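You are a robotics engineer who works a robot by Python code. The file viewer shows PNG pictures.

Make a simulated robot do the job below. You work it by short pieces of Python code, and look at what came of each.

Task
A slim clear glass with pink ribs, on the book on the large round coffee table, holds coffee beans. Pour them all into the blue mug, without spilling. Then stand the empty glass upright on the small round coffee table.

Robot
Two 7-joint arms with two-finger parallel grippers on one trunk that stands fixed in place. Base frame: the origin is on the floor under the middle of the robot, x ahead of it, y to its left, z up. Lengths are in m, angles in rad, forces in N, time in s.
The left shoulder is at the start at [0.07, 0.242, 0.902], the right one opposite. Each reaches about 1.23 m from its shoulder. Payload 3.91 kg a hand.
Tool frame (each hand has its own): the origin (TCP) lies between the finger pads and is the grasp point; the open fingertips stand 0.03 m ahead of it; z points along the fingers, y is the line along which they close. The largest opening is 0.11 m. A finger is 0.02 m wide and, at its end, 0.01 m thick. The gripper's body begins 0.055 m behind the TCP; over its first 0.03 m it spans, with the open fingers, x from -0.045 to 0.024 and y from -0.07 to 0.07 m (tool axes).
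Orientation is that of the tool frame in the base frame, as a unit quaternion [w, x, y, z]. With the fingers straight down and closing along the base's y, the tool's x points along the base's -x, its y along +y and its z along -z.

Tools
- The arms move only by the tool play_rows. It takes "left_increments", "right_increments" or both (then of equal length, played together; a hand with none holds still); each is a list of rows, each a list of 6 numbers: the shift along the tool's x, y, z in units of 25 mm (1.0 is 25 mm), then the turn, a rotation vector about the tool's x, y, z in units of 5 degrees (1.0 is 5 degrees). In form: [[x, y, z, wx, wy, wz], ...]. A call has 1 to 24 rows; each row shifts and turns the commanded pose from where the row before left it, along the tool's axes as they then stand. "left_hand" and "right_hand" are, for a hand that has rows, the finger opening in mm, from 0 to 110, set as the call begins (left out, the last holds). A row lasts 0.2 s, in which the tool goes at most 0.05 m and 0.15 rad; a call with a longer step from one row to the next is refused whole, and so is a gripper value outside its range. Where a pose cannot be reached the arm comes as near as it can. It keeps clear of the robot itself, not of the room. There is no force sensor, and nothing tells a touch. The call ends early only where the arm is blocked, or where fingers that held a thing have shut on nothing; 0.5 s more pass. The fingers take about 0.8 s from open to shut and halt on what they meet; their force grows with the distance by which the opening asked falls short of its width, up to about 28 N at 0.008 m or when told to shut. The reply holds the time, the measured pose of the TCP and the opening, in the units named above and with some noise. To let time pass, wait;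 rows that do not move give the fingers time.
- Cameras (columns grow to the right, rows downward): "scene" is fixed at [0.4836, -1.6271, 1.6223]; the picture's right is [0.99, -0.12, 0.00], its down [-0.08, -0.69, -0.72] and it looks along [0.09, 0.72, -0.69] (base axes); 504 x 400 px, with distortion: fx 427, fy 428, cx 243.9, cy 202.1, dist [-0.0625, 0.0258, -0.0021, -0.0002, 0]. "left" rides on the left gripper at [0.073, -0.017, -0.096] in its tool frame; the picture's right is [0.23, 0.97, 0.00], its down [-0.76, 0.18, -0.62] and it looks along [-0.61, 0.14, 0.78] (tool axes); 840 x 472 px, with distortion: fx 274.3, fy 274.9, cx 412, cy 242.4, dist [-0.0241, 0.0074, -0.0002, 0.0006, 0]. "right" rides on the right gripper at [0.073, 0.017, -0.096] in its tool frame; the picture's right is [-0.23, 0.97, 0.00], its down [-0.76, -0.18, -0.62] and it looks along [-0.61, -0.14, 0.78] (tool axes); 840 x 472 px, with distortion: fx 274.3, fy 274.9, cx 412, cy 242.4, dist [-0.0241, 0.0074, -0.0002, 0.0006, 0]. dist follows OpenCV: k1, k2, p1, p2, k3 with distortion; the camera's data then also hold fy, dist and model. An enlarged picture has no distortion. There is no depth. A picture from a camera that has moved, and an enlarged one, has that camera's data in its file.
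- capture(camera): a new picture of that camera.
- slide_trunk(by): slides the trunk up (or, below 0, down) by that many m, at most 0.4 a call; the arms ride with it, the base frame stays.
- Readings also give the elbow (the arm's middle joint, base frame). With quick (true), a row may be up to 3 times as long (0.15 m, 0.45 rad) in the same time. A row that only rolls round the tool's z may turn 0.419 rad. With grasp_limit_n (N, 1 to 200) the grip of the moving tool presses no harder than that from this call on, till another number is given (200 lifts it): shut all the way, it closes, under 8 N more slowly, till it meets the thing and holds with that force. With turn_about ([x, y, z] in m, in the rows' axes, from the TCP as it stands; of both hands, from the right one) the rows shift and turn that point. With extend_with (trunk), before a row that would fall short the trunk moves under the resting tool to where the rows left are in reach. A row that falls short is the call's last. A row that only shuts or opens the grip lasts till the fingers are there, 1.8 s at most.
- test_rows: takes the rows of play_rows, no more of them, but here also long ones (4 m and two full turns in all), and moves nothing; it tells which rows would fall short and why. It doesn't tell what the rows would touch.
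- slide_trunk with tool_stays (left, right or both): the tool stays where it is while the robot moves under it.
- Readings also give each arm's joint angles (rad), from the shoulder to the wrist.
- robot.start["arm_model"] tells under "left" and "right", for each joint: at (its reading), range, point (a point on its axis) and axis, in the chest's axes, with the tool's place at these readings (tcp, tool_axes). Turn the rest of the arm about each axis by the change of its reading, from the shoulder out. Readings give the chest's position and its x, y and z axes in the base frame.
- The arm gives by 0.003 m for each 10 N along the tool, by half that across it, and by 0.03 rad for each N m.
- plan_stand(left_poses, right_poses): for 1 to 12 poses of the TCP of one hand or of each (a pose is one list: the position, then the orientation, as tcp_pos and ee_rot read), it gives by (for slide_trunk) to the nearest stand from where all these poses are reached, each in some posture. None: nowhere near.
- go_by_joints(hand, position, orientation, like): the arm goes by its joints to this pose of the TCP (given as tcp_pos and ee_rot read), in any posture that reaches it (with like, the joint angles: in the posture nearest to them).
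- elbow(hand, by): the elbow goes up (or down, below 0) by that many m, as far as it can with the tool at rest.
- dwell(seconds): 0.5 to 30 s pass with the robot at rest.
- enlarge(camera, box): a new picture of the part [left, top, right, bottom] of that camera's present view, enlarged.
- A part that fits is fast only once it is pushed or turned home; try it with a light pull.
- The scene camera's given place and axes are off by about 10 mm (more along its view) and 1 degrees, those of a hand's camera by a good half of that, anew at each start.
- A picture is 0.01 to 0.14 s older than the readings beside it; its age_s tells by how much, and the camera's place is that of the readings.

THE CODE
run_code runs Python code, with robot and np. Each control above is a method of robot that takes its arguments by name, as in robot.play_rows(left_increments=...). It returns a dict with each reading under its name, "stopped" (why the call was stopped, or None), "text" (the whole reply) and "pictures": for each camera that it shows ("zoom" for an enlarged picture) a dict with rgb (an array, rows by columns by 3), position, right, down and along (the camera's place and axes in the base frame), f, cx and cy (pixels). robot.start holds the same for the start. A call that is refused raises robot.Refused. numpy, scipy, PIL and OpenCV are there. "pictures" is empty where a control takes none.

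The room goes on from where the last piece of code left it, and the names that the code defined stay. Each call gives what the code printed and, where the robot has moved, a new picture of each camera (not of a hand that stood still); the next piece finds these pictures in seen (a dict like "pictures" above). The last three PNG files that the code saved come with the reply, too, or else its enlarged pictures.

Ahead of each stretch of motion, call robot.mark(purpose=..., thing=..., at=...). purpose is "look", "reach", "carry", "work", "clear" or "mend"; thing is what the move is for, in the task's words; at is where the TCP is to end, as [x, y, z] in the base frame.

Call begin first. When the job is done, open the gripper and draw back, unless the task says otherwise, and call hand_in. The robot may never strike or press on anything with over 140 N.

Request:
begin()

```text
The code runs in /workdir/runs/start0.
time_s: 0.0
left_tcp_pos: [0.8842, -0.061, 0.8987]
left_ee_rot: [0.0, 0.0, 1.0, 0.0]
left_finger_gap: 0.11
left_joint angles: [1.497, 0.187, -1.063, 1.276, 1.335, -2.011, 1.018]
left_elbow: [0.6055, 0.3125, 0.8815]
right_tcp_pos: [0.5126, -0.6342, 0.9287]
right_ee_rot: [0.0, 0.0, 1.0, 0.0]
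right_finger_gap: 0.11
right_joint angles: [-0.703, 1.515, 1.183, 2.012, 1.738, -2.014, 0.431]
right_elbow: [0.0846, -0.7825, 0.8941]
trunk travel left (down, up): [-0.347, 0.593]
chest position: [0.0071, -0.003, 0.9091]
chest axes: [[1.0, 0.0002, -0.0084], [-0.0002, 1.0, 0.0047], [0.0084, -0.0047, 1.0]]
at 0 s; pictures: scene, right, left
```

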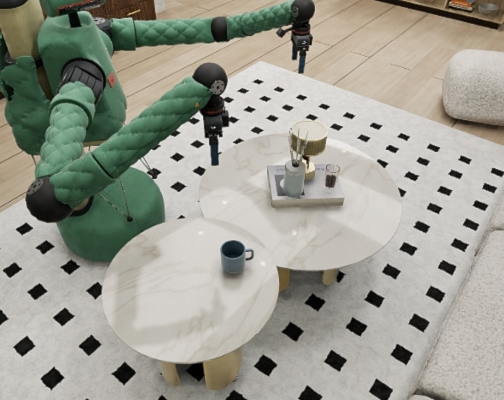

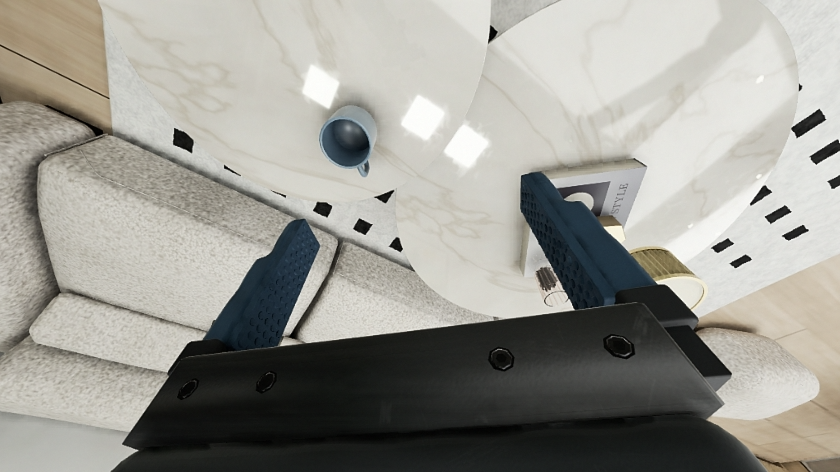

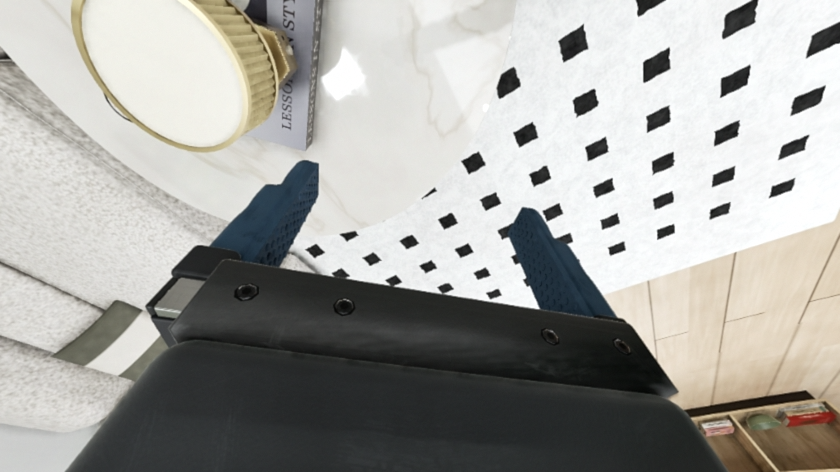

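```python
import json
print(robot.start.keys())
print(robot.start['text'])
print(json.dumps(robot.start['arm_model'],default=lambda x: np.array(x).tolist()))
for k,p in robot.start['pictures'].items():
    print(k,{a:(b if a!='rgb' else b.shape) for a,b in p.items()})
from PIL import Image
Z={}
def zoom(cam,box,name):
    r=robot.enlarge(camera=cam,box=box)
    p=r['pictures']['zoom']; Z[name]=p
    Image.fromarray(p['rgb']).save(name+'.png')
    print(name,{a:(b if a!='rgb' else b.shape) for a,b in p.items()})
    return p
zoom('scene',[255,110,375,215],'s_book')
zoom('scene',[300,145,367,205],'s_glass')
zoom('scene',[200,225,270,290],'s_mug')
```

```text
dict_keys(['stopped', 'text', 'time_s', 'left_tcp_pos', 'left_ee_rot', 'left_finger_gap', 'left_joint angles', 'left_elbow', 'right_tcp_pos', 'right_ee_rot', 'right_finger_gap', 'right_joint angles', 'right_elbow', 'trunk travel left (down, up)', 'chest position', 'chest axes', 'pictures', 'arm_model'])
time_s: 0.0
left_tcp_pos: [0.8842, -0.061, 0.8987]
left_ee_rot: [0.0, 0.0, 1.0, 0.0]
left_finger_gap: 0.11
left_joint angles: [1.497, 0.187, -1.063, 1.276, 1.335, -2.011, 1.018]
left_elbow: [0.6055, 0.3125, 0.8815]
right_tcp_pos: [0.5126, -0.6342, 0.9287]
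right_ee_rot: [0.0, 0.0, 1.0, 0.0]
right_finger_gap: 0.11
right_joint angles: [-0.703, 1.515, 1.183, 2.012, 1.738, -2.014, 0.431]
right_elbow: [0.0846, -0.7825, 0.8941]
trunk travel left (down, up): [-0.347, 0.593]
chest position: [0.0071, -0.003, 0.9091]
chest axes: [[1.0, 0.0002, -0.0084], [-0.0002, 1.0, 0.0047], [0.0084, -0.0047, 1.0]]
{"left": {"at": [1.49819, 0.18588, -1.06308, 1.27549, 1.33553, -2.01062, 1.01665], "range": [[-1.15192, 2.96706], [-0.40143, 2.56563], [-2.56563, 2.56563], [0.03491, 2.51327], [-2.86234, 2.86234], [-2.00713, 2.00713], [-3.00197, 3.00197]], "point": [[0.0625, 0.1601, -0.0075], [0.0625, 0.2467, -0.0079], [0.2216, 0.2766, -0.0182], [0.6, 0.3147, -0.0247], [0.7078, 0.2082, 0.0381], [0.8671, -0.0518, 0.1873], [0.868, -0.0522, 0.1323]], "axis": [[0.0, -1.0, 0.0047], [0.0641, 0.0047, 0.9979], [-0.9807, -0.1845, 0.0639], [0.0337, -0.482, -0.8755], [-0.4695, 0.7658, -0.4396], [-0.8502, -0.5264, -0.0091], [-0.0158, 0.0082, 0.9998]], "slides": [false, false, false, false, false, false, false], "tcp": [0.8701, -0.0533, -0.0026], "tool_axes": [[-0.9999, -0.0003, -0.0158], [-0.0002, 1.0, -0.0082], [0.0158, -0.0082, -0.9998]]}, "right": {"at": [-0.70407, 1.51512, 1.18316, 2.01149, 1.73905, -2.01446, 0.43162], "range": [[-1.15192, 2.96706], [-0.40143, 2.56563], [-2.56563, 2.56563], [0.03491, 2.51327], [-2.86234, 2.86234], [-2.00713, 2.00713], [-3.00197, 3.00197]], "point": [[0.0625, -0.1517, -0.006], [0.0625, -0.2383, -0.0056], [0.0567, -0.4003, -0.0118], [0.0759, -0.7802, -0.0088], [0.2186, -0.7536, 0.0674], [0.4948, -0.6241, 0.2165], [0.4957, -0.6246, 0.1615]], "axis": [[0.0, -1.0, 0.0047], [-0.7676, 0.003, 0.6409], [-0.0357, -0.9986, -0.0381], [-0.4689, -0.0169, 0.8831], [0.8134, 0.3814, 0.4392], [0.4179, -0.9084, 0.0148], [0.0162, -0.0089, -0.9998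]], "slides": [false, false, false, false, false, false, false], "tcp": [0.4979, -0.6258, 0.0266], "tool_axes": [[-0.9999, 0.0003, -0.0162], [0.0005, 1.0, -0.0089], [0.0162, -0.0089, -0.9998]]}}
scene {'position': array([ 0.4836, -1.6271,  1.6223]), 'right': array([ 0.9929, -0.1191,  0.    ]), 'down': array([-0.0823, -0.6861, -0.7228]), 'along': array([ 0.0861,  0.7177, -0.691 ]), 'f': 427.0, 'cx': 243.9, 'cy': 202.1, 'fy': 428.0, 'dist': array([-0.0625,  0.0258, -0.0021, -0.0002,  0.    ]), 'model': 'radial', 'age_s': 0.029, 'rgb': (400, 504, 3)}
right {'position': array([ 0.4401, -0.6182,  1.0234]), 'right': array([0.2286, 0.9735, 0.0014]), 'down': array([ 0.7613, -0.1796,  0.623 ]), 'along': array([ 0.6067, -0.1413, -0.7823]), 'f': 274.3, 'cx': 412.0, 'cy': 242.4, 'fy': 274.9, 'dist': array([-0.0241,  0.0074, -0.0002,  0.0006,  0.    ]), 'model': 'radial', 'age_s': 0.035, 'rgb': (472, 840, 3)}
left {'position': array([ 0.8125, -0.0803,  0.9955]), 'right': array([-2.287e-01,  9.735e-01,  4.000e-04]), 'down': array([0.7612, 0.1786, 0.6235]), 'along': array([ 0.6069,  0.1429, -0.7819]), 'f': 274.3, 'cx': 412.0, 'cy': 242.4, 'fy': 274.9, 'dist': array([-0.0241,  0.0074, -0.0002,  0.0006,  0.    ]), 'model': 'radial', 'age_s': 0.021, 'rgb': (472, 840, 3)}
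s_book {'position': array([ 0.4836, -1.6271,  1.6223]), 'right': array([ 0.9929, -0.1191,  0.    ]), 'down': array([-0.0823, -0.6861, -0.7228]), 'along': array([ 0.0861,  0.7177, -0.691 ]), 'f': 1600.8, 'cx': -16.7, 'cy': 346.6, 'age_s': 0.029, 'rgb': (396, 504, 3)}
s_glass {'position': array([ 0.4836, -1.6271,  1.6223]), 'right': array([ 0.9929, -0.1191,  0.    ]), 'down': array([-0.0823, -0.6861, -0.7228]), 'along': array([ 0.0861,  0.7177, -0.691 ]), 'f': 2805.3, 'cx': -339.4, 'cy': 375.7, 'age_s': 0.029, 'rgb': (396, 504, 3)}
s_mug {'position': array([ 0.4836, -1.6271,  1.6223]), 'right': array([ 0.9929, -0.1191,  0.    ]), 'down': array([-0.0823, -0.6861, -0.7228]), 'along': array([ 0.0861,  0.7177, -0.691 ]), 'f': 2588.1, 'cx': 306.1, 'cy': -138.7, 'age_s': 0.029, 'rgb': (396, 504, 3)}
at 0 s; pictures: s_book.png, s_glass.png, s_mug.png
```

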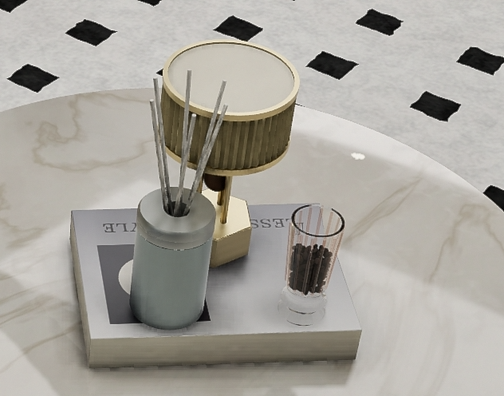

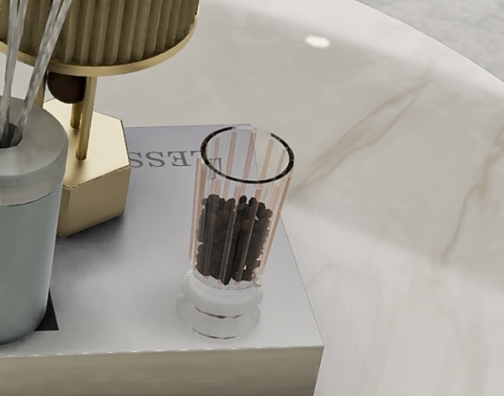

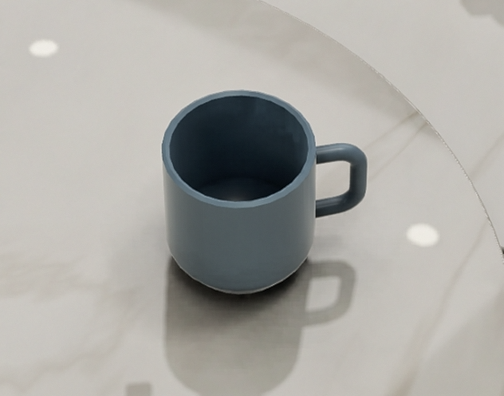

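```python
zoom('right',[500,240,620,320],'r_glass')
zoom('right',[290,90,420,190],'r_mug')
zoom('left',[0,0,340,200],'l_lamp')
```

```text
r_glass {'position': array([ 0.4401, -0.6182,  1.0234]), 'right': array([0.2286, 0.9735, 0.0014]), 'down': array([ 0.7613, -0.1796,  0.623 ]), 'along': array([ 0.6067, -0.1413, -0.7823]), 'f': 1609.6, 'cx': -456.1, 'cy': 14.1, 'age_s': 0.035, 'rgb': (475, 840, 3)}
r_mug {'position': array([ 0.4401, -0.6182,  1.0234]), 'right': array([0.2286, 0.9735, 0.0014]), 'down': array([ 0.7613, -0.1796,  0.623 ]), 'along': array([ 0.6067, -0.1413, -0.7823]), 'f': 1283.4, 'cx': 690.0, 'cy': 719.1, 'age_s': 0.035, 'rgb': (475, 840, 3)}
l_lamp {'position': array([ 0.8125, -0.0803,  0.9955]), 'right': array([-2.287e-01,  9.735e-01,  4.000e-04]), 'down': array([0.7612, 0.1786, 0.6235]), 'along': array([ 0.6069,  0.1429, -0.7819]), 'f': 636.7, 'cx': 990.9, 'cy': 572.9, 'age_s': 0.021, 'rgb': (475, 840, 3)}
at 0 s; pictures: r_glass.png, r_mug.png, l_lamp.png
```

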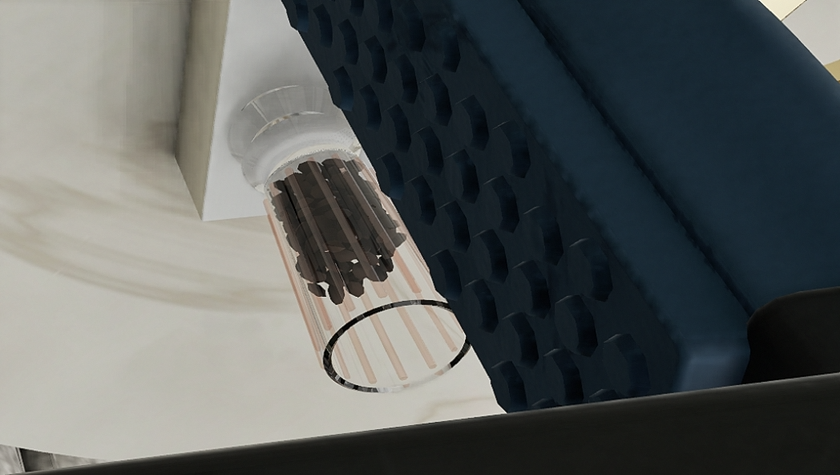

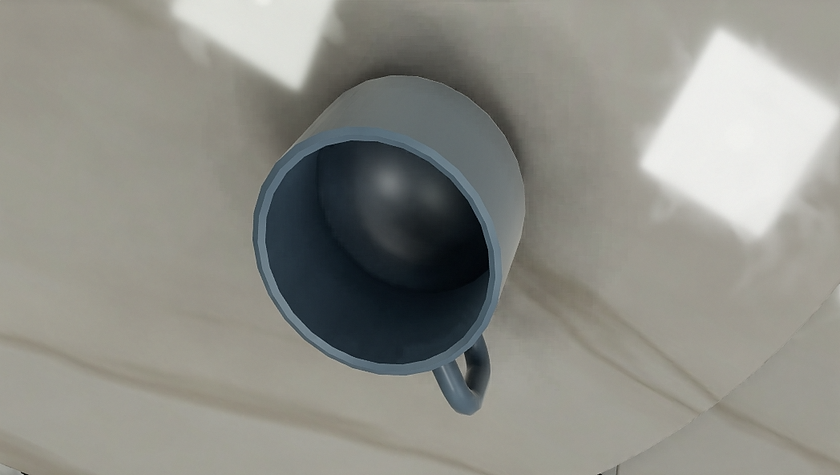

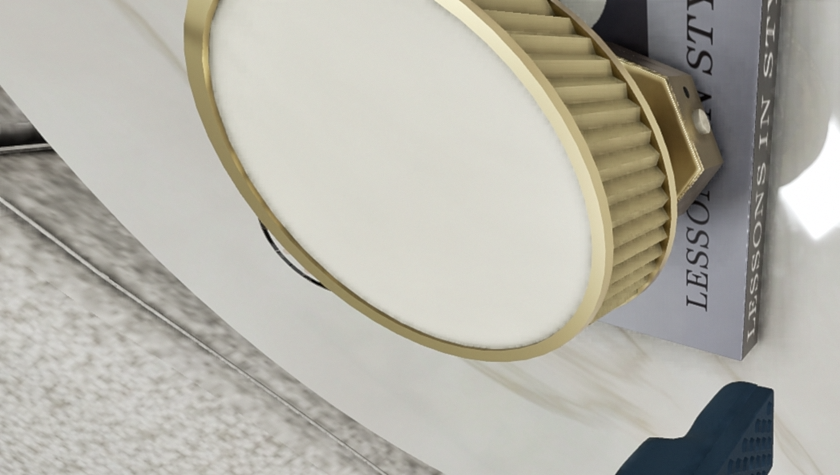

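```python
import cv2
from scipy.spatial.transform import Rotation as Rot
from scipy.optimize import least_squares
P0=robot.start['pictures']
def ray(p,u,v):
    fy=p.get('fy',p['f'])
    if 'dist' in p:
        K=np.array([[p['f'],0,p['cx']],[0,fy,p['cy']],[0,0,1.]])
        x,y=cv2.undistortPoints(np.array([[[u,v]]],float),K,np.array(p['dist'],float))[0,0]
    else: x,y=(u-p['cx'])/p['f'],(v-p['cy'])/fy
    d=x*np.array(p['right'])+y*np.array(p['down'])+np.array(p['along'])
    return np.array(p['position']),d/np.linalg.norm(d)
def proj(p,X):
    X=np.atleast_2d(X)-np.array(p['position'])
    z=X@p['along'];x=X@p['right']/z;y=X@p['down']/z
    if 'dist' in p:
        k1,k2,p1,p2,k3=p['dist'];r2=x*x+y*y;s=1+k1*r2+k2*r2*r2
        x,y=x*s+2*p1*x*y+p2*(r2+2*x*x),y*s+p1*(r2+2*y*y)+2*p2*x*y
    return np.c_[p['cx']+p['f']*x,p['cy']+p.get('fy',p['f'])*y]
def tri(*rs):
    A=np.zeros((3,3));b=np.zeros(3)
    for o,d in rs:
        M=np.eye(3)-np.outer(d,d);A+=M;b+=M@o
    X=np.linalg.solve(A,b)
    return X.round(4),[round(float(np.linalg.norm(np.cross(X-o,d))),4) for o,d in rs]
def onz(r,z):
    o,d=r;return (o+d*(z-o[2])/d[2]).round(4)
print('glass rim',tri(ray(Z['s_glass'],248,154),ray(Z['r_glass'],397,346)))
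print('glass base',tri(ray(Z['s_glass'],218,311),ray(Z['r_glass'],287,127)))
print('mug rim',tri(ray(Z['s_mug'],239,148),ray(Z['r_mug'],377,251)))
print('book corner top',tri(ray(Z['s_glass'],324,345),ray(Z['r_glass'],203,220)))
print('book corner bot',tri(ray(Z['s_book'],355,360),ray(Z['r_glass'],175,154)))
print('book far corner top',tri(ray(Z['s_glass'],250,124),ray(Z['l_lamp'],741,360)))
print('lamp top',tri(ray(Z['s_book'],231,80),ray(Z['l_lamp'],400,150)))
print('book left far corner',tri(ray(Z['s_book'],71,210),ray(P0['right'],646,166)))
zoom('scene',[90,205,300,375],'s_small')
zoom('scene',[185,120,415,290],'s_large')
zoom('right',[500,140,720,330],'r_book')
```

```text
glass rim (array([ 0.9715, -0.4206,  0.6159]), [0.0145, 0.0145])
glass base (array([ 0.9751, -0.416 ,  0.4895]), [0.0151, 0.0151])
mug rim (array([ 0.5561, -0.7556,  0.5816]), [0.0035, 0.0035])
book corner top (array([ 1.0313, -0.4495,  0.4859]), [0.0148, 0.0148])
book corner bot (array([ 1.0327, -0.4483,  0.4395]), [0.0152, 0.0152])
book far corner top (array([ 1.043 , -0.2382,  0.4706]), [0.0034, 0.0034])
lamp top (array([ 0.894 , -0.3032,  0.6931]), [0.0022, 0.0022])
book left far corner (array([ 0.7633, -0.2035,  0.4751]), [0.0154, 0.0154])
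s_small {'position': array([ 0.4836, -1.6271,  1.6223]), 'right': array([ 0.9929, -0.1191,  0.    ]), 'down': array([-0.0823, -0.6861, -0.7228]), 'along': array([ 0.0861,  0.7177, -0.691 ]), 'f': 975.8, 'cx': 366.0, 'cy': -6.7, 'age_s': 0.029, 'rgb': (396, 504, 3)}
s_large {'position': array([ 0.4836, -1.6271,  1.6223]), 'right': array([ 0.9929, -0.1191,  0.    ]), 'down': array([-0.0823, -0.6861, -0.7228]), 'along': array([ 0.0861,  0.7177, -0.691 ]), 'f': 925.5, 'cx': 128.2, 'cy': 190.7, 'age_s': 0.029, 'rgb': (396, 504, 3)}
r_book {'position': array([ 0.4401, -0.6182,  1.0234]), 'right': array([0.2286, 0.9735, 0.0014]), 'down': array([ 0.7613, -0.1796,  0.623 ]), 'along': array([ 0.6067, -0.1413, -0.7823]), 'f': 673.9, 'cx': -73.5, 'cy': 255.4, 'age_s': 0.035, 'rgb': (475, 840, 3)}
at 0 s; pictures: s_small.png, s_large.png, r_book.png
```

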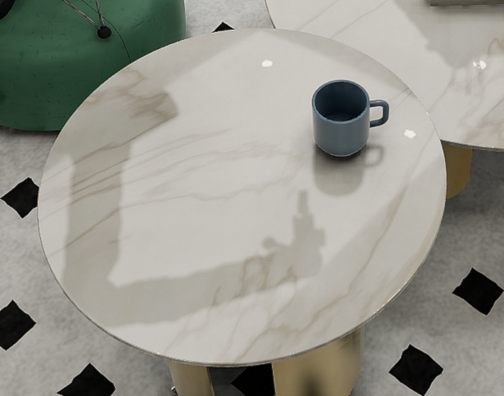

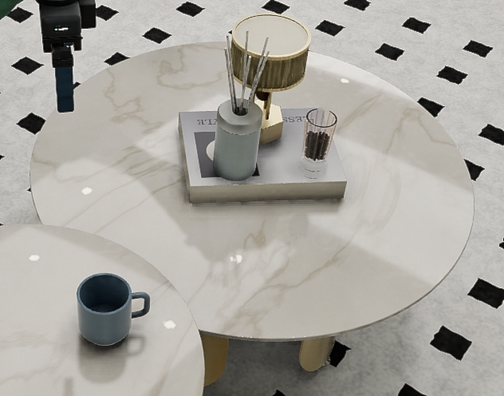

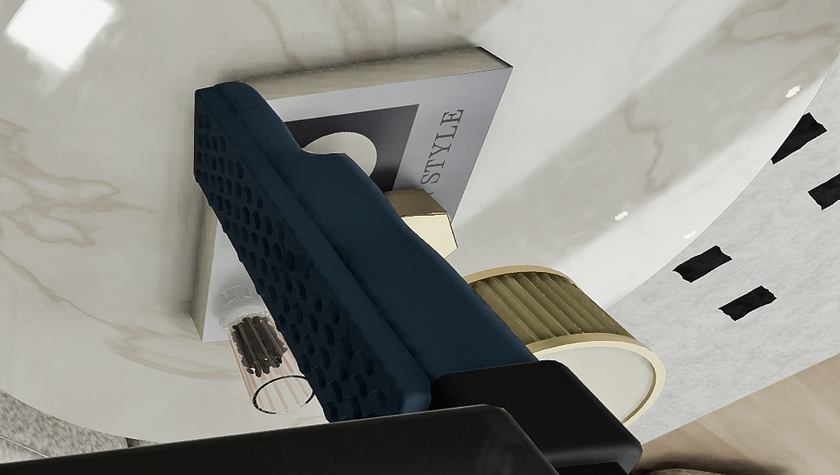

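```python
zoom('scene',[178,105,258,172],'s_rf')
zoom('scene',[265,20,340,80],'s_lf')
def Rq(q): return Rot.from_quat([q[1],q[2],q[3],q[0]]).as_matrix()
for h,n in (('right','s_rf'),('left','s_lf')):
    t=np.array(robot.start[h+'_tcp_pos']);R=Rq(robot.start[h+'_ee_rot'])
    for y in (-.06,.06):
        print(h,y,proj(Z[n],t+R@np.array([0,y,.03])), proj(P0[h],[t+R@np.array([x,y/0.06*0.055,.03]) for x in (-.01,.01)]).round(1).tolist())
Image.fromarray(P0['right']['rgb']).resize((1680,944),Image.LANCZOS).save('r_full.png')
```

```text
s_rf {'position': array([ 0.4836, -1.6271,  1.6223]), 'right': array([ 0.9929, -0.1191,  0.    ]), 'down': array([-0.0823, -0.6861, -0.7228]), 'along': array([ 0.0861,  0.7177, -0.691 ]), 'f': 2518.7, 'cx': 405.3, 'cy': 572.7, 'age_s': 0.029, 'rgb': (396, 504, 3)}
s_lf {'position': array([ 0.4836, -1.6271,  1.6223]), 'right': array([ 0.9929, -0.1191,  0.    ]), 'down': array([-0.0823, -0.6861, -0.7228]), 'along': array([ 0.0861,  0.7177, -0.691 ]), 'f': 2750.5, 'cx': -129.6, 'cy': 1182.7, 'age_s': 0.029, 'rgb': (396, 504, 3)}
right -0.06 [[228.40860205 316.04503298]] [[324.5, 238.7], [308.7, 209.7]]
right 0.06 [[211.90633928 168.79519091]] [[521.0, 200.2], [521.4, 164.3]]
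left -0.06 [[237.5114616  305.84802181]] [[310.3, 198.1], [310.5, 162.4]]
left 0.06 [[196.32930605 218.21066991]] [[504.1, 236.2], [520.0, 207.4]]
at 0 s; pictures: s_rf.png, s_lf.png, r_full.png
```

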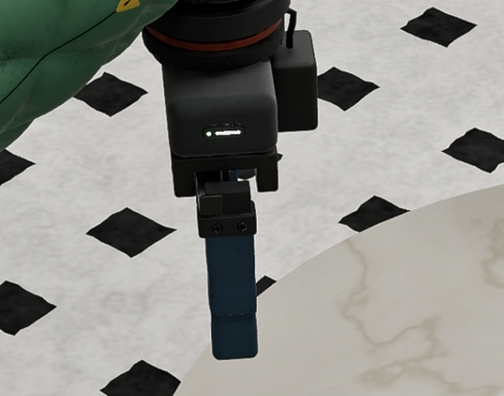

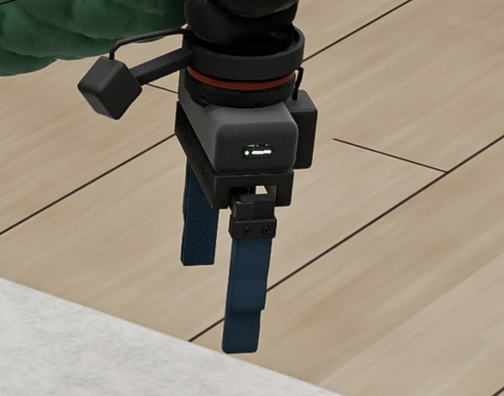

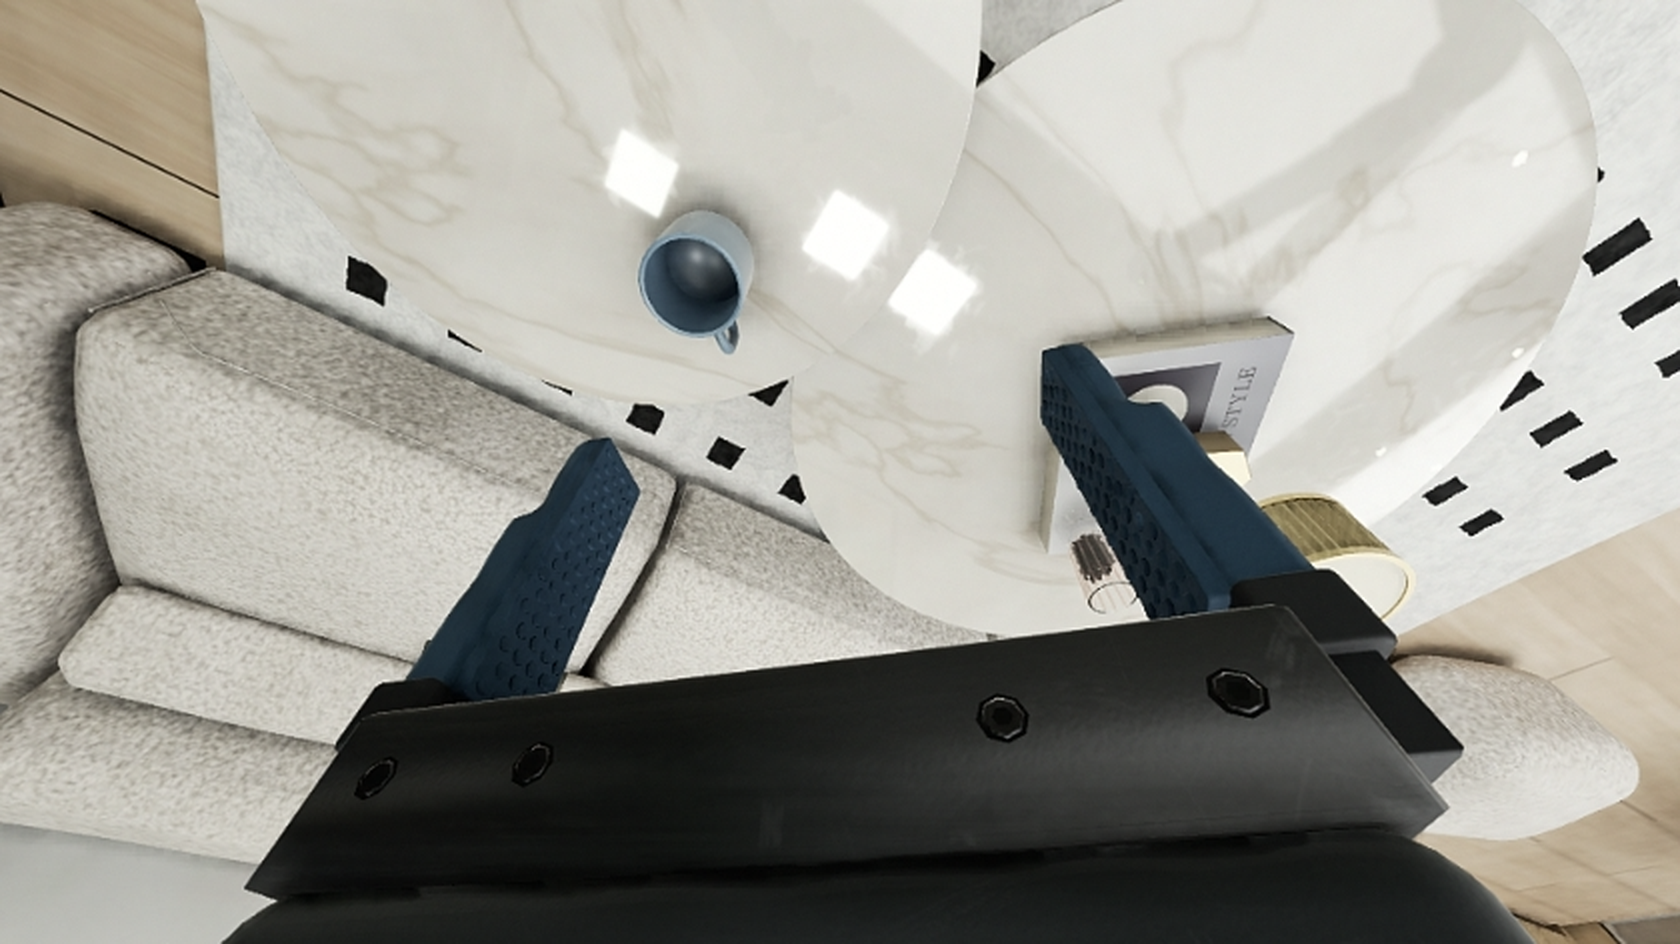

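```python
def corr(p,c):
    # c: 3 shift (camera axes), 3 rotvec (camera axes)
    A=np.c_[p['right'],p['down'],p['along']]
    q=dict(p);q['position']=np.array(p['position'])+A@c[:3]
    B=A@Rot.from_rotvec(c[3:]).as_matrix()
    q['right'],q['down'],q['along']=B.T
    return q
for k in P0: Z[k[0]+'_0']=P0[k]
def tp(h,v):
    return np.array(robot.start[h+'_tcp_pos'])+Rq(robot.start[h+'_ee_rot'])@np.array(v)
known=[('s_rf',(235,358),tp('right',[0,-.063,.03]),.002),
('s_lf',(239,353),tp('left',[0,-.063,.03]),.002),('s_lf',(198,265),tp('left',[0,.055,.03]),.002),
('r_0',(319.5,245.5),tp('right',[-.01,-.055,.029]),.001),('r_0',(304.5,218.5),tp('right',[.01,-.055,.029]),.001),
('r_0',(520.5,209.5),tp('right',[-.01,.055,.029]),.001),('r_0',(521,175),tp('right',[.01,.055,.029]),.001),
('l_0',(318,197),tp('left',[-.01,-.055,.029]),.001),('l_0',(318.5,163),tp('left',[.01,-.055,.029]),.001),
('l_0',(508.5,233),tp('left',[-.01,.055,.029]),.001),('l_0',(523,207),tp('left',[.01,.055,.029]),.001)]
pts={'grim':[('s_glass',(248,154)),('r_glass',(397,346))],
'mrim':[('s_mug',(239,148)),('r_mug',(377,251))],
'bk1':[('s_glass',(324,345)),('r_glass',(203,220))],
'bk1b':[('s_book',(355,360)),('r_glass',(175,154))],
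'bk2':[('s_glass',(250,124)),('l_lamp',(741,360))],
'bk3':[('s_book',(71,210)),('r_book',(513,67))],
}
def solve(known,pts,extra=None):
    names=list(pts)
    x0=np.r_[np.zeros(18),np.concatenate([tri(*[ray(Z[n],*uv) for n,uv in pts[k]])[0] for k in names])]
    def res(x):
        C={'s':x[0:6],'r':x[6:12],'l':x[12:18]};r=[]
        r+=list(C['s']/np.array([.007,.007,.012,.012,.012,.012]))
        for h in 'rl': r+=list(C[h]/np.array([.004,.004,.006,.007,.007,.007]))
        for n,uv,X,s in known:
            o,d=ray(corr(Z[n],C[n[0]]),*uv); r+=list(np.cross(X-o,d)/s)
        XX={k:x[18+3*i:21+3*i] for i,k in enumerate(names)}
        for k in names:
            for n,uv in pts[k]:
                o,d=ray(corr(Z[n],C[n[0]]),*uv); r+=list(np.cross(XX[k]-o,d)/.0015)
        r+=[(XX['bk1'][2]-XX['bk2'][2])/.001,(XX['bk1'][2]-XX['bk3'][2])/.001]
        r+=list((XX['bk1']-XX['bk1b'])[:2]/.003)
        return np.array(r)
    s=least_squares(res,x0)
    x=s.x;cov=np.linalg.inv(s.jac.T@s.jac);sd=np.sqrt(np.diag(cov))
    C={'s':x[0:6],'r':x[6:12],'l':x[12:18]}
    print('cost',s.cost,{k:v.round(4) for k,v in C.items()})
    XX={k:x[18+3*i:21+3*i] for i,k in enumerate(names)}
    for i,k in enumerate(names): print(k,XX[k].round(4),sd[18+3*i:21+3*i].round(4))
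    return C,XX
C,XX=solve(known,pts)
def cr(n,u,v): return ray(corr(Z[n],C[n[0]]),u,v)
def cp(n,X): return proj(corr(Z[n],C[n[0]]),X)
print('gbase',tri(cr('s_glass',218,311),cr('r_glass',287,127)))
print('lamp',tri(cr('s_book',231,80),cr('l_lamp',400,150)))
```

```text
cost 5.588440739432179 {'s': array([-0.0048, -0.0014,  0.0014,  0.0141,  0.0018,  0.0011]), 'r': array([ 0.0023, -0.0038,  0.0021,  0.0033, -0.005 , -0.0087]), 'l': array([-0.0029,  0.0013, -0.0035, -0.0018, -0.0006,  0.0016])}
grim [ 0.965  -0.4151  0.6247] [0.0032 0.0031 0.0037]
mrim [ 0.5509 -0.7479  0.6029] [0.002  0.0021 0.0035]
bk1 [ 1.0209 -0.4461  0.5   ] [0.0033 0.0029 0.0036]
bk1b [ 1.0213 -0.4457  0.4552] [0.0035 0.0032 0.0046]
bk2 [ 1.0355 -0.2338  0.5001] [0.0027 0.0027 0.0035]
bk3 [ 0.7529 -0.212   0.5001] [0.0021 0.004  0.0037]
gbase (array([ 0.9648, -0.4137,  0.5043]), [0.0004, 0.0004])
lamp (array([ 0.8908, -0.2932,  0.7152]), [0.0041, 0.0041])
at 0 s; pictures: none, as the robot has not moved
```

```python
def fitcirc(obs,x0):
    def res(x):
        return [ (np.linalg.norm((lambda o,d:o+d*(x[2]-o[2])/d[2])(*cr(n,*uv))[:2]-x[:2])-x[3]) for n,uv in obs]
    s=least_squares(res,x0);return s.x.round(4),np.abs(s.fun).max().round(4)
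print('glass rim outer',fitcirc([('s_glass',p) for p in [(201,152),(295,158),(245,124),(251,184)]]+[('r_glass',p) for p in [(322,362),(375,393),(420,299),(460,357),(345,321)]],[.965,-.415,.62,.027]))
print('mug rim outer',fitcirc([('s_mug',p) for p in [(162,148),(316,148),(239,90),(239,208)]]+[('r_mug',p) for p in [(253,235),(360,127),(502,265),(395,375)]],[.55,-.75,.6,.04]))
print('mug rim inner',fitcirc([('s_mug',p) for p in [(169,148),(309,148),(239,95),(239,201)]]+[('r_mug',p) for p in [(265,235),(360,140),(489,265),(395,363)]],[.55,-.75,.6,.04]))
print('small table',fitcirc([('s_small',p) for p in [(38,208),(250,28),(446,180),(230,363),(100,88),(400,80),(90,316),(400,290)]]+[('r_0',(p[0]/2,p[1]/2)) for p in [(981,20),(966,140),(832,352),(660,404),(450,328),(260,125),(750,394)]],[.4,-.85,.5,.3]))
print('large table',fitcirc([('s_large',p) for p in [(30,180),(474,195),(280,337),(170,46),(420,290),(400,82)]]+[('r_0',(p[0]/2,p[1]/2)) for p in [(1597,170),(1560,320),(980,84),(790,420),(825,535),(990,634),(1440,478),(1120,2)]],[.85,-.3,.45,.4]))
for z in (.49,.5,.51): print('mug base front',onz(cr('s_mug',238,294),z))
print('diff base front',onz(cr('s_book',168,330),.5),'left',onz(cr('s_book',130,302),.505),'right',onz(cr('s_book',205,305),.505))
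for z in (.62,.63,.64):print('diff top',onz(cr('s_book',176,208),z))
print('lamp L,R,front',onz(cr('s_book',162,78),.715),onz(cr('s_book',300,82),.715),onz(cr('s_book',233,121),.715))
# glass profile
G=np.array([.965,-.415])
def prof(n,uv,G=G):
    o,d=cr(n,*uv);t=((G-o[:2])@d[:2])/(d[:2]@d[:2]);X=o+t*d
    return round(X[2],4),round(np.linalg.norm(X[:2]-G),4)
for uv in [(201,152),(295,158),(193,210),(280,215),(189,265),(263,275),(181,287),(263,295),(177,308),(259,315)]: print(uv,prof('s_glass',uv))
for uv in [(322,362),(290,275),(264,195),(243,165),(229,140)]: print(uv,prof('r_glass',uv))
print('beans top',prof('s_glass',(237,212)),'bottom',prof('s_glass',(226,268)))
```

```text
glass rim outer (array([ 0.9645, -0.4157,  0.6254,  0.0268]), np.float64(0.0012))
mug rim outer (array([ 0.5519, -0.7481,  0.6037,  0.0397]), np.float64(0.0005))
mug rim inner (array([ 0.5517, -0.7481,  0.6042,  0.0358]), np.float64(0.0004))
small table (array([ 0.4128, -0.7831,  0.5166,  0.2791]), np.float64(0.0022))
large table (array([ 0.8698, -0.3292,  0.4608,  0.4175]), np.float64(0.0096))
mug base front [ 0.5485 -0.7543  0.49  ]
mug base front [ 0.5478 -0.762   0.5   ]
mug base front [ 0.5472 -0.7697  0.51  ]
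diff base front [ 0.82   -0.4238  0.5   ] left [ 0.7876 -0.3811  0.505 ] right [ 0.8653 -0.3954  0.505 ]
diff top [ 0.8293 -0.3726  0.62  ]
diff top [ 0.8258 -0.3851  0.63  ]
diff top [ 0.8223 -0.3975  0.64  ]
lamp L,R,front [ 0.8266 -0.2794  0.715 ] [ 0.964  -0.3034  0.715 ] [ 0.8805 -0.3621  0.715 ]
(201, 152) (np.float64(0.6213), np.float64(0.0262))
(295, 158) (np.float64(0.6277), np.float64(0.0263))
(193, 210) (np.float64(0.5785), np.float64(0.0252))
(280, 215) (np.float64(0.5852), np.float64(0.0242))
(189, 265) (np.float64(0.5367), np.float64(0.0222))
(263, 275) (np.float64(0.5386), np.float64(0.0212))
(181, 287) (np.float64(0.5189), np.float64(0.0247))
(263, 295) (np.float64(0.5234), np.float64(0.0234))
(177, 308) (np.float64(0.5021), np.float64(0.0249))
(259, 315) (np.float64(0.5075), np.float64(0.0234))
(322, 362) (np.float64(0.6211), np.float64(0.0263))
(290, 275) (np.float64(0.5783), np.float64(0.0233))
(264, 195) (np.float64(0.5355), np.float64(0.019))
(243, 165) (np.float64(0.5161), np.float64(0.0213))
(229, 140) (np.float64(0.5), np.float64(0.0221))
beans top (np.float64(0.5819), np.float64(0.0002)) bottom (np.float64(0.5389), np.float64(0.0006))
at 0 s; pictures: none, as the robot has not moved
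```

```python
AM=robot.start['arm_model']['right']
last=robot.start
def fk(q,st=None):
    st=st or last
    R=np.eye(3);t=np.zeros(3);pp=[]
    for i in range(7):
        p=np.array(AM['point'][i]);a=np.array(AM['axis'][i]);a=a/np.linalg.norm(a)
        pp.append(R@p+t)
        Ri=Rot.from_rotvec(a*(q[i]-AM['at'][i])).as_matrix()
        t=t+R@(p-Ri@p);R=R@Ri
    Cx=np.array(st['chest axes']).T;c=np.array(st['chest position'])
    return Cx@(R@np.array(AM['tcp'])+t)+c, Cx@R@np.array(AM['tool_axes']).T, np.array(pp)@Cx.T+c
q0=np.array(robot.start['right_joint angles'])
print(fk(q0))
def Rtool(az,pit):
    az,pit=np.radians([az,pit])
    z=np.array([np.cos(az)*np.cos(pit),np.sin(az)*np.cos(pit),-np.sin(pit)])
    x=np.array([np.cos(az)*np.sin(pit),np.sin(az)*np.sin(pit),np.cos(pit)])
    return np.c_[x,np.cross(z,x),z]
def quat(R):
    q=Rot.from_matrix(R).as_quat();return [float(q[3]),*map(float,q[:3])]
rng=np.array(AM['range'])
def ik(p,R,qs):
    def res(q):
        t,Rr,_=fk(q);return np.r_[(t-p)*100,Rot.from_matrix(Rr@R.T).as_rotvec()*30,(q-qs)*.3]
    s=least_squares(res,np.clip(qs,rng[:,0]+1e-3,rng[:,1]-1e-3),bounds=(rng[:,0],rng[:,1]))
    return s.x,np.linalg.norm(s.fun[:6])
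def rows_from(p,R,poses):
    out=[]
    for p2,R2 in poses:
        out.append([*map(float,R.T@(p2-p)/.025),*map(float,np.degrees(Rot.from_matrix(R.T@R2).as_rotvec())/5)]);p,R=p2,R2
    return out
def slerp(R1,R2,s): return R1@Rot.from_rotvec(s*Rot.from_matrix(R1.T@R2).as_rotvec()).as_matrix()
def line(p1,R1,p2,R2,n): return [(p1+(p2-p1)*s,slerp(R1,R2,s)) for s in np.linspace(0,1,n+1)[1:]]
def track(q,poses,every=4):
    for i,(p,R) in enumerate(poses):
        q,e=ik(p,R,q)
        if i%every==every-1 or i==len(poses)-1:
            J=fk(q)[2];print(i,q.round(2),round(e,2),'elbow',J[3].round(2),'wrist',J[5].round(2))
    return q
p0=np.array(robot.start['right_tcp_pos']);R0=Rq(robot.start['right_ee_rot'])
pg=np.array([.965,-.415,.56]);Rg=Rtool(72,22)
qg=track(q0,line(p0,R0,pg,Rg,20))
for az in (45,20,0):
  for sg in (1,-1):
    print('az',az,'sg',sg)
    Rp=Rtool(az,22);h=np.array([np.cos(np.radians(az)),np.sin(np.radians(az)),0]);d=sg*np.cross(h,[0,0,1])
    pp=np.array([.552,-.748,.65])-d*.08
    q=track(qg,line(pg,Rg,pp,Rp,8),8)
    q=track(q,[(pp,Rot.from_rotvec(h*sg*np.radians(t)).as_matrix()@Rp) for t in np.linspace(10,140,14)],7)
```

```text
(array([ 0.50538123, -0.62878736,  0.92890541]), array([[-1.00002103e+00, -3.15509627e-04,  9.54063135e-03],
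       [-3.79557758e-04,  1.00003820e+00, -5.00159702e-03],
       [-9.53410496e-03, -5.01297938e-03, -9.99959147e-01]]), array([[ 0.06957994, -0.1546593 ,  0.90186201],
       [ 0.06960063, -0.24126118,  0.90185499],
       [ 0.06377578, -0.40323211,  0.89492122],
       [ 0.0830491 , -0.78314384,  0.89595492],
       [ 0.22630458, -0.75680841,  0.97120961],
       [ 0.5035461 , -0.62782783,  1.11883582],
       [ 0.50407976, -0.62811337,  1.06382697]]))
3 [-0.86  1.69  1.06  1.83  1.97 -1.76  0.74] 0.0 elbow [ 0.15 -0.77  0.95] wrist [ 0.63 -0.64  1.04]
7 [-1.04  1.85  1.    1.64  2.24 -1.51  0.93] 0.0 elbow [ 0.23 -0.75  0.97] wrist [ 0.72 -0.64  0.94]
11 [-1.15  2.04  0.84  1.44  2.63 -1.26  1.  ] 0.0 elbow [ 0.33 -0.71  0.99] wrist [ 0.8  -0.64  0.84]
15 [-1.15  2.16  0.7   1.43  2.86 -0.96  1.2 ] 7.19 elbow [ 0.37 -0.68  1.01] wrist [ 0.82 -0.59  0.79]
19 [-1.15  2.23  0.66  1.5   2.86 -0.57  1.65] 17.03 elbow [ 0.4  -0.65  1.02] wrist [ 0.82 -0.53  0.77]
az 45 sg 1
7 [-1.15  1.11  0.99  1.88  2.51 -0.87  1.72] 0.0 elbow [-0.12 -0.74  0.8 ] wrist [ 0.37 -0.82  0.72]
6 [-1.03  1.22  0.8   1.68  2.86 -1.27  2.61] 0.0 elbow [-0.06 -0.76  0.8 ] wrist [ 0.42 -0.86  0.67]
13 [-0.7   1.11  0.44  1.57  2.86 -1.44  3.  ] 23.31 elbow [-0.05 -0.73  0.71] wrist [ 0.41 -0.86  0.55]
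az 45 sg -1
7 [-0.93  1.37  0.74  1.47  2.72 -0.99  1.56] 0.0 elbow [ 0.02 -0.78  0.83] wrist [ 0.48 -0.93  0.72]
6 [-0.55  1.04  0.64  1.62  2.45 -0.7   0.54] 0.0 elbow [-0.04 -0.72  0.67] wrist [ 0.44 -0.88  0.67]
13 [-0.08  0.67  0.7   1.48  2.34 -1.1  -0.68] 0.0 elbow [ 0.06 -0.6   0.49] wrist [ 0.45 -0.9   0.6 ]
az 20 sg 1
7 [-1.15  1.06  0.96  2.06  2.04 -0.39  2.31] 0.0 elbow [-0.14 -0.73  0.79] wrist [ 0.36 -0.73  0.72]
6 [-0.98  1.08  0.81  1.88  2.76 -0.77  2.76] 0.0 elbow [-0.11 -0.73  0.75] wrist [ 0.38 -0.8   0.67]
13 [-0.54  0.69  0.51  1.84  2.86 -0.8   3.  ] 21.37 elbow [-0.11 -0.6   0.54] wrist [ 0.38 -0.72  0.51]
az 20 sg -1
7 [-1.15  1.23  0.97  1.68  2.54 -0.54  1.86] 0.0 elbow [-0.06 -0.76  0.82] wrist [ 0.41 -0.88  0.72]
6 [-0.79  1.02  0.75  1.81  2.04 -0.17  1.02] 0.0 elbow [-0.1  -0.71  0.7 ] wrist [ 0.39 -0.82  0.67]
13 [-0.11  0.5   0.84  1.68  2.03 -0.75 -0.58] 0.0 elbow [ 0.04 -0.52  0.44] wrist [ 0.4  -0.84  0.6 ]
az 0 sg 1
7 [-1.15  1.14  0.8   2.13  2.86  0.24  1.55] 5.0 elbow [-0.1  -0.74  0.8 ] wrist [ 0.38 -0.66  0.67]
6 [-0.91  1.01  0.76  2.    2.53 -0.34  3.  ] 0.0 elbow [-0.12 -0.71  0.72] wrist [ 0.38 -0.73  0.67]
13 [-0.39  0.47  0.51  1.97  2.86 -0.37  3.  ] 16.19 elbow [-0.08 -0.5   0.45] wrist [ 0.4  -0.64  0.53]
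az 0 sg -1
7 [-1.15  1.12  0.99  1.85  1.72 -0.26  2.74] 0.01 elbow [-0.11 -0.74  0.8 ] wrist [ 0.38 -0.83  0.72]
6 [-0.68  0.87  0.74  1.95  0.28 -0.36  2.67] 0.0 elbow [-0.11 -0.67  0.63] wrist [ 0.38 -0.76  0.67]
13 [-0.4   0.62  0.71  1.83 -0.5   0.13  2.02] 0.0 elbow [-0.07 -0.57  0.5 ] wrist [ 0.38 -0.78  0.6 ]
at 0 s; pictures: none, as the robot has not moved
```

```python
rs=np.random.default_rng(0)
def family(p,R,n=40):
    out=[]
    for k in range(n):
        qs=rs.uniform(rng[:,0],rng[:,1]);q,e=ik(p,R,qs);q,e=ik(p,R,q)
        if e<.05: out.append((fk(q)[2][3],q))
    out.sort(key=lambda a:(np.sign(a[1][5]),a[1][2]))
    lastq=None
    for e,q in out:
        if lastq is None or np.abs(q-lastq).max()>.2: print('  elbow',e.round(2),q.round(2));lastq=q
for az,pit in ((72,22),(60,30)):
    print(az,pit);family(pg,Rtool(az,pit))
for az,pit in ((72,22),(60,30)):
    r=robot.test_rows(right_increments=rows_from(p0,R0,line(p0,R0,pg,Rtool(az,pit),20)))
    print(r['text'])
print(r.keys())
```

```text
72 22
  elbow [ 0.49 -0.58  0.9 ] [ 1.64  0.73 -2.42  1.01 -2.71 -1.04  1.06]
  elbow [ 0.42 -0.62  0.73] [ 1.08  0.83 -1.2   1.01  2.53 -1.08  1.57]
  elbow [ 0.41 -0.6   0.69] [ 0.98  0.79 -0.97  1.01  2.34 -1.14  1.64]
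  elbow [ 0.41 -0.53  0.6 ] [ 0.78  0.6  -0.37  1.01  1.83 -1.37  1.78]
  elbow [ 0.45 -0.4   0.55] [ 0.76  0.28  0.27  1.01  1.22 -1.72  1.77]
  elbow [ 0.51 -0.28  0.59] [ 0.91  0.02  0.82  1.01  0.6  -1.97  1.56]
  elbow [ 0.45 -0.62  0.82] [ 1.38  0.84 -1.82  1.01 -0.11  1.   -1.81]
  elbow [ 0.42 -0.61  0.72] [ 1.05  0.82 -1.13  1.01 -0.67  1.1  -1.55]
  elbow [ 0.41 -0.58  0.66] [ 0.88  0.73 -0.73  1.01 -1.    1.22 -1.43]
  elbow [ 0.43 -0.45  0.56] [ 0.74  0.4   0.03  1.01 -1.69  1.59 -1.34]
  elbow [ 0.46 -0.39  0.55] [ 0.77  0.25  0.32  1.01 -1.98  1.75 -1.39]
  elbow [ 0.53 -0.26  0.61] [ 0.97 -0.02  0.95  1.01 -2.7   2.01 -1.65]
  elbow [ 0.59 -0.22  0.76] [ 1.32 -0.11  1.69  1.01  2.7   2.01 -2.08]
  elbow [ 0.6  -0.33  0.93] [ 1.69  0.12  2.57  1.01  1.76  1.63 -2.38]
60 30
  elbow [ 0.48 -0.59  0.96] [ 1.77  0.73 -2.57  1.18 -2.62 -0.74  1.1 ]
  elbow [ 0.46 -0.61  0.92] [ 1.7   0.8  -2.37  1.18 -2.86 -0.71  1.24]
  elbow [ 0.42 -0.65  0.82] [ 1.34  0.92 -1.69  1.18  2.7  -0.73  1.66]
  elbow [ 0.4  -0.65  0.77] [ 1.16  0.91 -1.37  1.18  2.43 -0.79  1.8 ]
  elbow [ 0.39 -0.63  0.71] [ 0.99  0.87 -1.05  1.18  2.17 -0.89  1.92]
  elbow [ 0.38 -0.6   0.64] [ 0.81  0.77 -0.67  1.18  1.88 -1.04  2.01]
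  elbow [ 0.4  -0.46  0.54] [ 0.67  0.42  0.    1.18  1.3  -1.43  2.02]
  elbow [ 0.43 -0.39  0.52] [ 0.7   0.25  0.27  1.18  1.04 -1.61  1.94]
  elbow [ 0.47 -0.3   0.54] [ 0.78  0.06  0.59  1.18  0.7  -1.78  1.8 ]
  elbow [ 0.54 -0.2   0.63] [ 1.01 -0.14  1.1   1.18  0.13 -1.91  1.48]
  elbow [ 0.61 -0.23  0.92] [ 1.65 -0.07  2.27  1.18 -1.06 -1.59  0.85]
  elbow [ 0.6  -0.3   0.98] [ 1.77  0.07  2.57  1.18 -1.34 -1.41  0.78]
  elbow [ 0.45 -0.62  0.9 ] [ 1.64  0.84 -2.24  1.18  0.12  0.69 -1.81]
  elbow [ 0.44 -0.64  0.87] [ 1.54  0.88 -2.05  1.18 -0.09  0.69 -1.69]
  elbow [ 0.4  -0.64  0.75] [ 1.1   0.9  -1.27  1.18 -0.8   0.82 -1.3 ]
  elbow [ 0.39 -0.63  0.71] [ 0.97  0.86 -1.01  1.18 -1.    0.9  -1.22]
  elbow [ 0.39 -0.62  0.67] [ 0.87  0.81 -0.81  1.18 -1.16  0.98 -1.16]
  elbow [ 0.38 -0.58  0.62] [ 0.76  0.71 -0.52  1.18 -1.38  1.12 -1.11]
  elbow [ 0.46 -0.33  0.53] [ 0.74  0.13  0.47  1.18 -2.31  1.72 -1.28]
  elbow [ 0.58 -0.17  0.72] [ 1.22 -0.2   1.47  1.18  2.86  1.9  -1.91]
  elbow [ 0.6  -0.18  0.81] [ 1.43 -0.19  1.84  1.18  2.5   1.8  -2.11]
  elbow [ 0.61 -0.23  0.92] [ 1.65 -0.07  2.27  1.18  2.08  1.59 -2.29]
right hand would fall short: row 14, 15, 16, 17, 18, 19, 20 (row 14: joint 1, 5 at its end (1 is at the shoulder); short by 0.015 m and 0.052 rad; another posture of the arm reaches the last pose; with extend_with the robot looks for a place from which the rows are in reach)
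right hand would fall short: row 15, 16, 17, 18, 19, 20 (row 15: joint 1, 5 at its end (1 is at the shoulder); short by 0.012 m and 0.035 rad; another posture of the arm reaches the last pose; with extend_with the robot looks for a place from which the rows are in reach)
dict_keys(['stopped', 'text', 'right hand would fall short', 'pictures'])
at 0 s; pictures: scene
```

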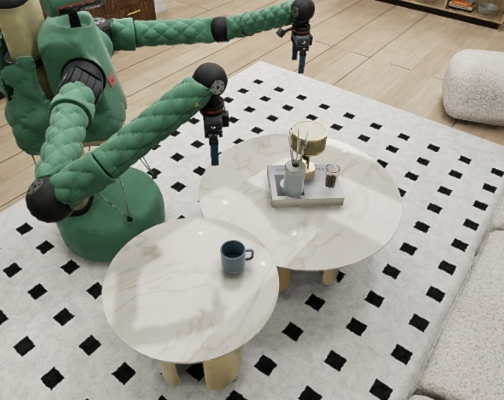

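```python
PIT=24;AZG=68;AZP=40;RHO=25
M=np.array([.552,-.748,.604]);HG=.060;RG=.0268
def pour_pose(th,back,up,M=None,azp=None,rho=None,off=None):
    M=globals()['M'] if M is None else M; azp=AZP if azp is None else azp; rho=RHO if rho is None else rho
    a=np.radians(azp+90-rho);d=np.array([np.cos(a),np.sin(a),0]);ax=np.cross([0,0,1],d)
    T=Rot.from_rotvec(ax*np.radians(th)).as_matrix()
    lip=M-d*back+np.array([0,0,up])
    R=Rtool(azp,PIT)
    rimc=np.array([0,0,HG]) if off is None else R@off
    return lip-T@(rimc+d*RG),T@R
def ike(p,R,qs,ez):
    def res(q):
        t,Rr,J=fk(q);return np.r_[(t-p)*100,Rot.from_matrix(Rr@R.T).as_rotvec()*30,(J[3][2]-ez)*10,(q-qs)*.01]
    s=least_squares(res,qs);return s.x
pg=np.array([.965,-.415,.565]);Rg=Rtool(AZG,PIT)
hz=np.array([np.cos(np.radians(AZG)),np.sin(np.radians(AZG)),0])
ppre=pg-hz*.10+np.array([0,0,.045])
seq=[('pre',ppre,Rg),('grasp',pg,Rg),('lift',pg+[-.01,-.04,.06],Rg),('mid',np.array([.8,-.68,.72]),Rtool(55,PIT))]+[('p%d'%t,*pour_pose(t,.02,u)) for t,u in ((0,.17),(45,.06),(90,.01),(115,0),(140,-.005))]+[('place',np.array([.53,-.885,.582]),Rtool(AZP,PIT))]
for ez in (.85,.78,.71):
    q=np.array([1.3,1.0,-1.5,1.2,2.5,-1,1.5]);print('elbow z',ez)
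    for n,p,R in seq:
        q=ike(p,R,q,ez);J=fk(q)[2];print('  ',n,p.round(3),q.round(2),J[3].round(2),J[5].round(2))
```

```text
elbow z 0.85
   pre [ 0.928 -0.508  0.61 ] [ 1.44  1.   -1.8   1.1   2.94 -1.01  1.42] [ 0.39 -0.68  0.85] [ 0.86 -0.67  0.69]
   grasp [ 0.965 -0.415  0.565] [ 1.47  0.85 -1.97  1.07  3.12 -0.9   1.32] [ 0.45 -0.63  0.85] [ 0.9  -0.58  0.64]
   lift [ 0.955 -0.455  0.625] [ 1.44  0.94 -1.77  1.11  2.91 -0.96  1.48] [ 0.41 -0.66  0.85] [ 0.89 -0.62  0.7 ]
   mid [ 0.8  -0.68  0.72] [ 1.12  1.36 -1.21  1.33  2.64 -1.01  1.72] [ 0.21 -0.76  0.85] [ 0.7  -0.82  0.8 ]
   p0 [ 0.564 -0.793  0.714] [ 1.87  1.87 -1.98  1.64  2.6  -0.92  1.76] [-0.05 -0.77  0.85] [ 0.43 -0.9   0.79]
   p45 [ 0.573 -0.827  0.641] [ 1.83  1.89 -2.04  1.73  2.1  -0.52  1.46] [-0.06 -0.77  0.85] [ 0.42 -0.86  0.75]
   p90 [ 0.573 -0.825  0.641] [ 1.79  1.93 -2.08  1.89  0.46 -0.24  2.39] [-0.08 -0.76  0.85] [ 0.4  -0.79  0.71]
   p115 [ 0.568 -0.809  0.654] [ 1.77  1.93 -2.14  1.96 -0.5  -0.41  2.94] [-0.08 -0.76  0.85] [ 0.39 -0.75  0.69]
   p140 [ 0.562 -0.785  0.662] [ 1.77  1.91 -2.22  2.   -0.97 -0.66  2.98] [-0.07 -0.76  0.85] [ 0.38 -0.72  0.65]
   place [ 0.53  -0.885  0.582] [ 1.9   1.79 -2.28  1.35 -0.25  1.02  4.49] [-0.01 -0.78  0.85] [ 0.4  -1.    0.66]
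elbow z 0.78
   pre [ 0.928 -0.508  0.61 ] [ 1.16  1.   -1.3   1.1   2.6  -1.07  1.6 ] [ 0.37 -0.68  0.78] [ 0.86 -0.67  0.69]
   grasp [ 0.965 -0.415  0.565] [ 1.23  0.88 -1.5   1.07  2.72 -0.94  1.53] [ 0.42 -0.63  0.78] [ 0.9  -0.58  0.64]
   lift [ 0.955 -0.455  0.625] [ 1.19  0.94 -1.31  1.11  2.56 -1.02  1.66] [ 0.4  -0.66  0.78] [ 0.89 -0.62  0.7 ]
   mid [ 0.8  -0.68  0.72] [ 0.67  1.27 -0.57  1.33  2.38 -1.11  1.86] [ 0.21 -0.75  0.78] [ 0.7  -0.82  0.8 ]
   p0 [ 0.564 -0.793  0.714] [ 2.25  1.94 -2.19  1.64  2.38 -1.01  1.91] [-0.05 -0.76  0.78] [ 0.43 -0.9   0.79]
   p45 [ 0.573 -0.827  0.641] [ 2.18  1.97 -2.23  1.73  1.89 -0.66  1.57] [-0.07 -0.75  0.78] [ 0.42 -0.86  0.75]
   p90 [ 0.573 -0.825  0.641] [ 2.1   2.01 -2.25  1.89  0.8  -0.33  1.94] [-0.09 -0.74  0.78] [ 0.4  -0.79  0.71]
   p115 [ 0.568 -0.809  0.654] [ 2.07  2.02 -2.3   1.96 -0.23 -0.35  2.55] [-0.1  -0.74  0.78] [ 0.39 -0.75  0.69]
   p140 [ 0.562 -0.785  0.662] [ 2.06  2.01 -2.39  2.   -0.92 -0.53  2.81] [-0.1  -0.74  0.78] [ 0.38 -0.72  0.65]
   place [ 0.53  -0.885  0.582] [ 2.28  1.9  -2.45  1.35  2.61 -1.08  1.52] [-0.03 -0.76  0.78] [ 0.4  -1.    0.66]
elbow z 0.71
   pre [ 0.928 -0.508  0.61 ] [ 0.92  0.92 -0.84  1.1   2.28 -1.18  1.74] [ 0.36 -0.66  0.71] [ 0.86 -0.67  0.69]
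   grasp [ 0.965 -0.415  0.565] [ 1.    0.84 -1.05  1.07  2.36 -1.03  1.7 ] [ 0.41 -0.62  0.71] [ 0.9  -0.58  0.64]
   lift [ 0.955 -0.455  0.625] [ 0.97  0.86 -0.87  1.11  2.23 -1.14  1.8 ] [ 0.39 -0.63  0.71] [ 0.89 -0.62  0.7 ]
   mid [ 0.8  -0.68  0.72] [ 0.5   1.13 -0.21  1.33  2.14 -1.23  1.98] [ 0.22 -0.73  0.71] [ 0.7  -0.82  0.8 ]
   p0 [ 0.564 -0.793  0.714] [-0.61  1.11  0.84  1.64  2.19 -1.13  2.03] [-0.03 -0.74  0.71] [ 0.43 -0.9   0.79]
   p45 [ 0.573 -0.827  0.641] [-0.71  1.08  0.82  1.73  1.73 -0.81  1.63] [-0.06 -0.73  0.71] [ 0.42 -0.86  0.75]
   p90 [ 0.573 -0.825  0.641] [-0.81  1.04  0.8   1.89  0.94 -0.45  1.67] [-0.09 -0.72  0.71] [ 0.4  -0.79  0.71]
   p115 [ 0.568 -0.809  0.654] [-0.85  1.02  0.76  1.96  0.11 -0.34  2.09] [-0.11 -0.72  0.71] [ 0.39 -0.75  0.69]
   p140 [ 0.562 -0.785  0.662] [-0.87  1.02  0.68  2.   -0.8  -0.41  2.57] [-0.11 -0.71  0.71] [ 0.38 -0.72  0.65]
   place [ 0.53  -0.885  0.582] [-0.61  1.12  0.66  1.35  2.36 -1.18  1.67] [-0.03 -0.74  0.71] [ 0.4  -1.    0.66]
at 0 s; pictures: none, as the robot has not moved
```

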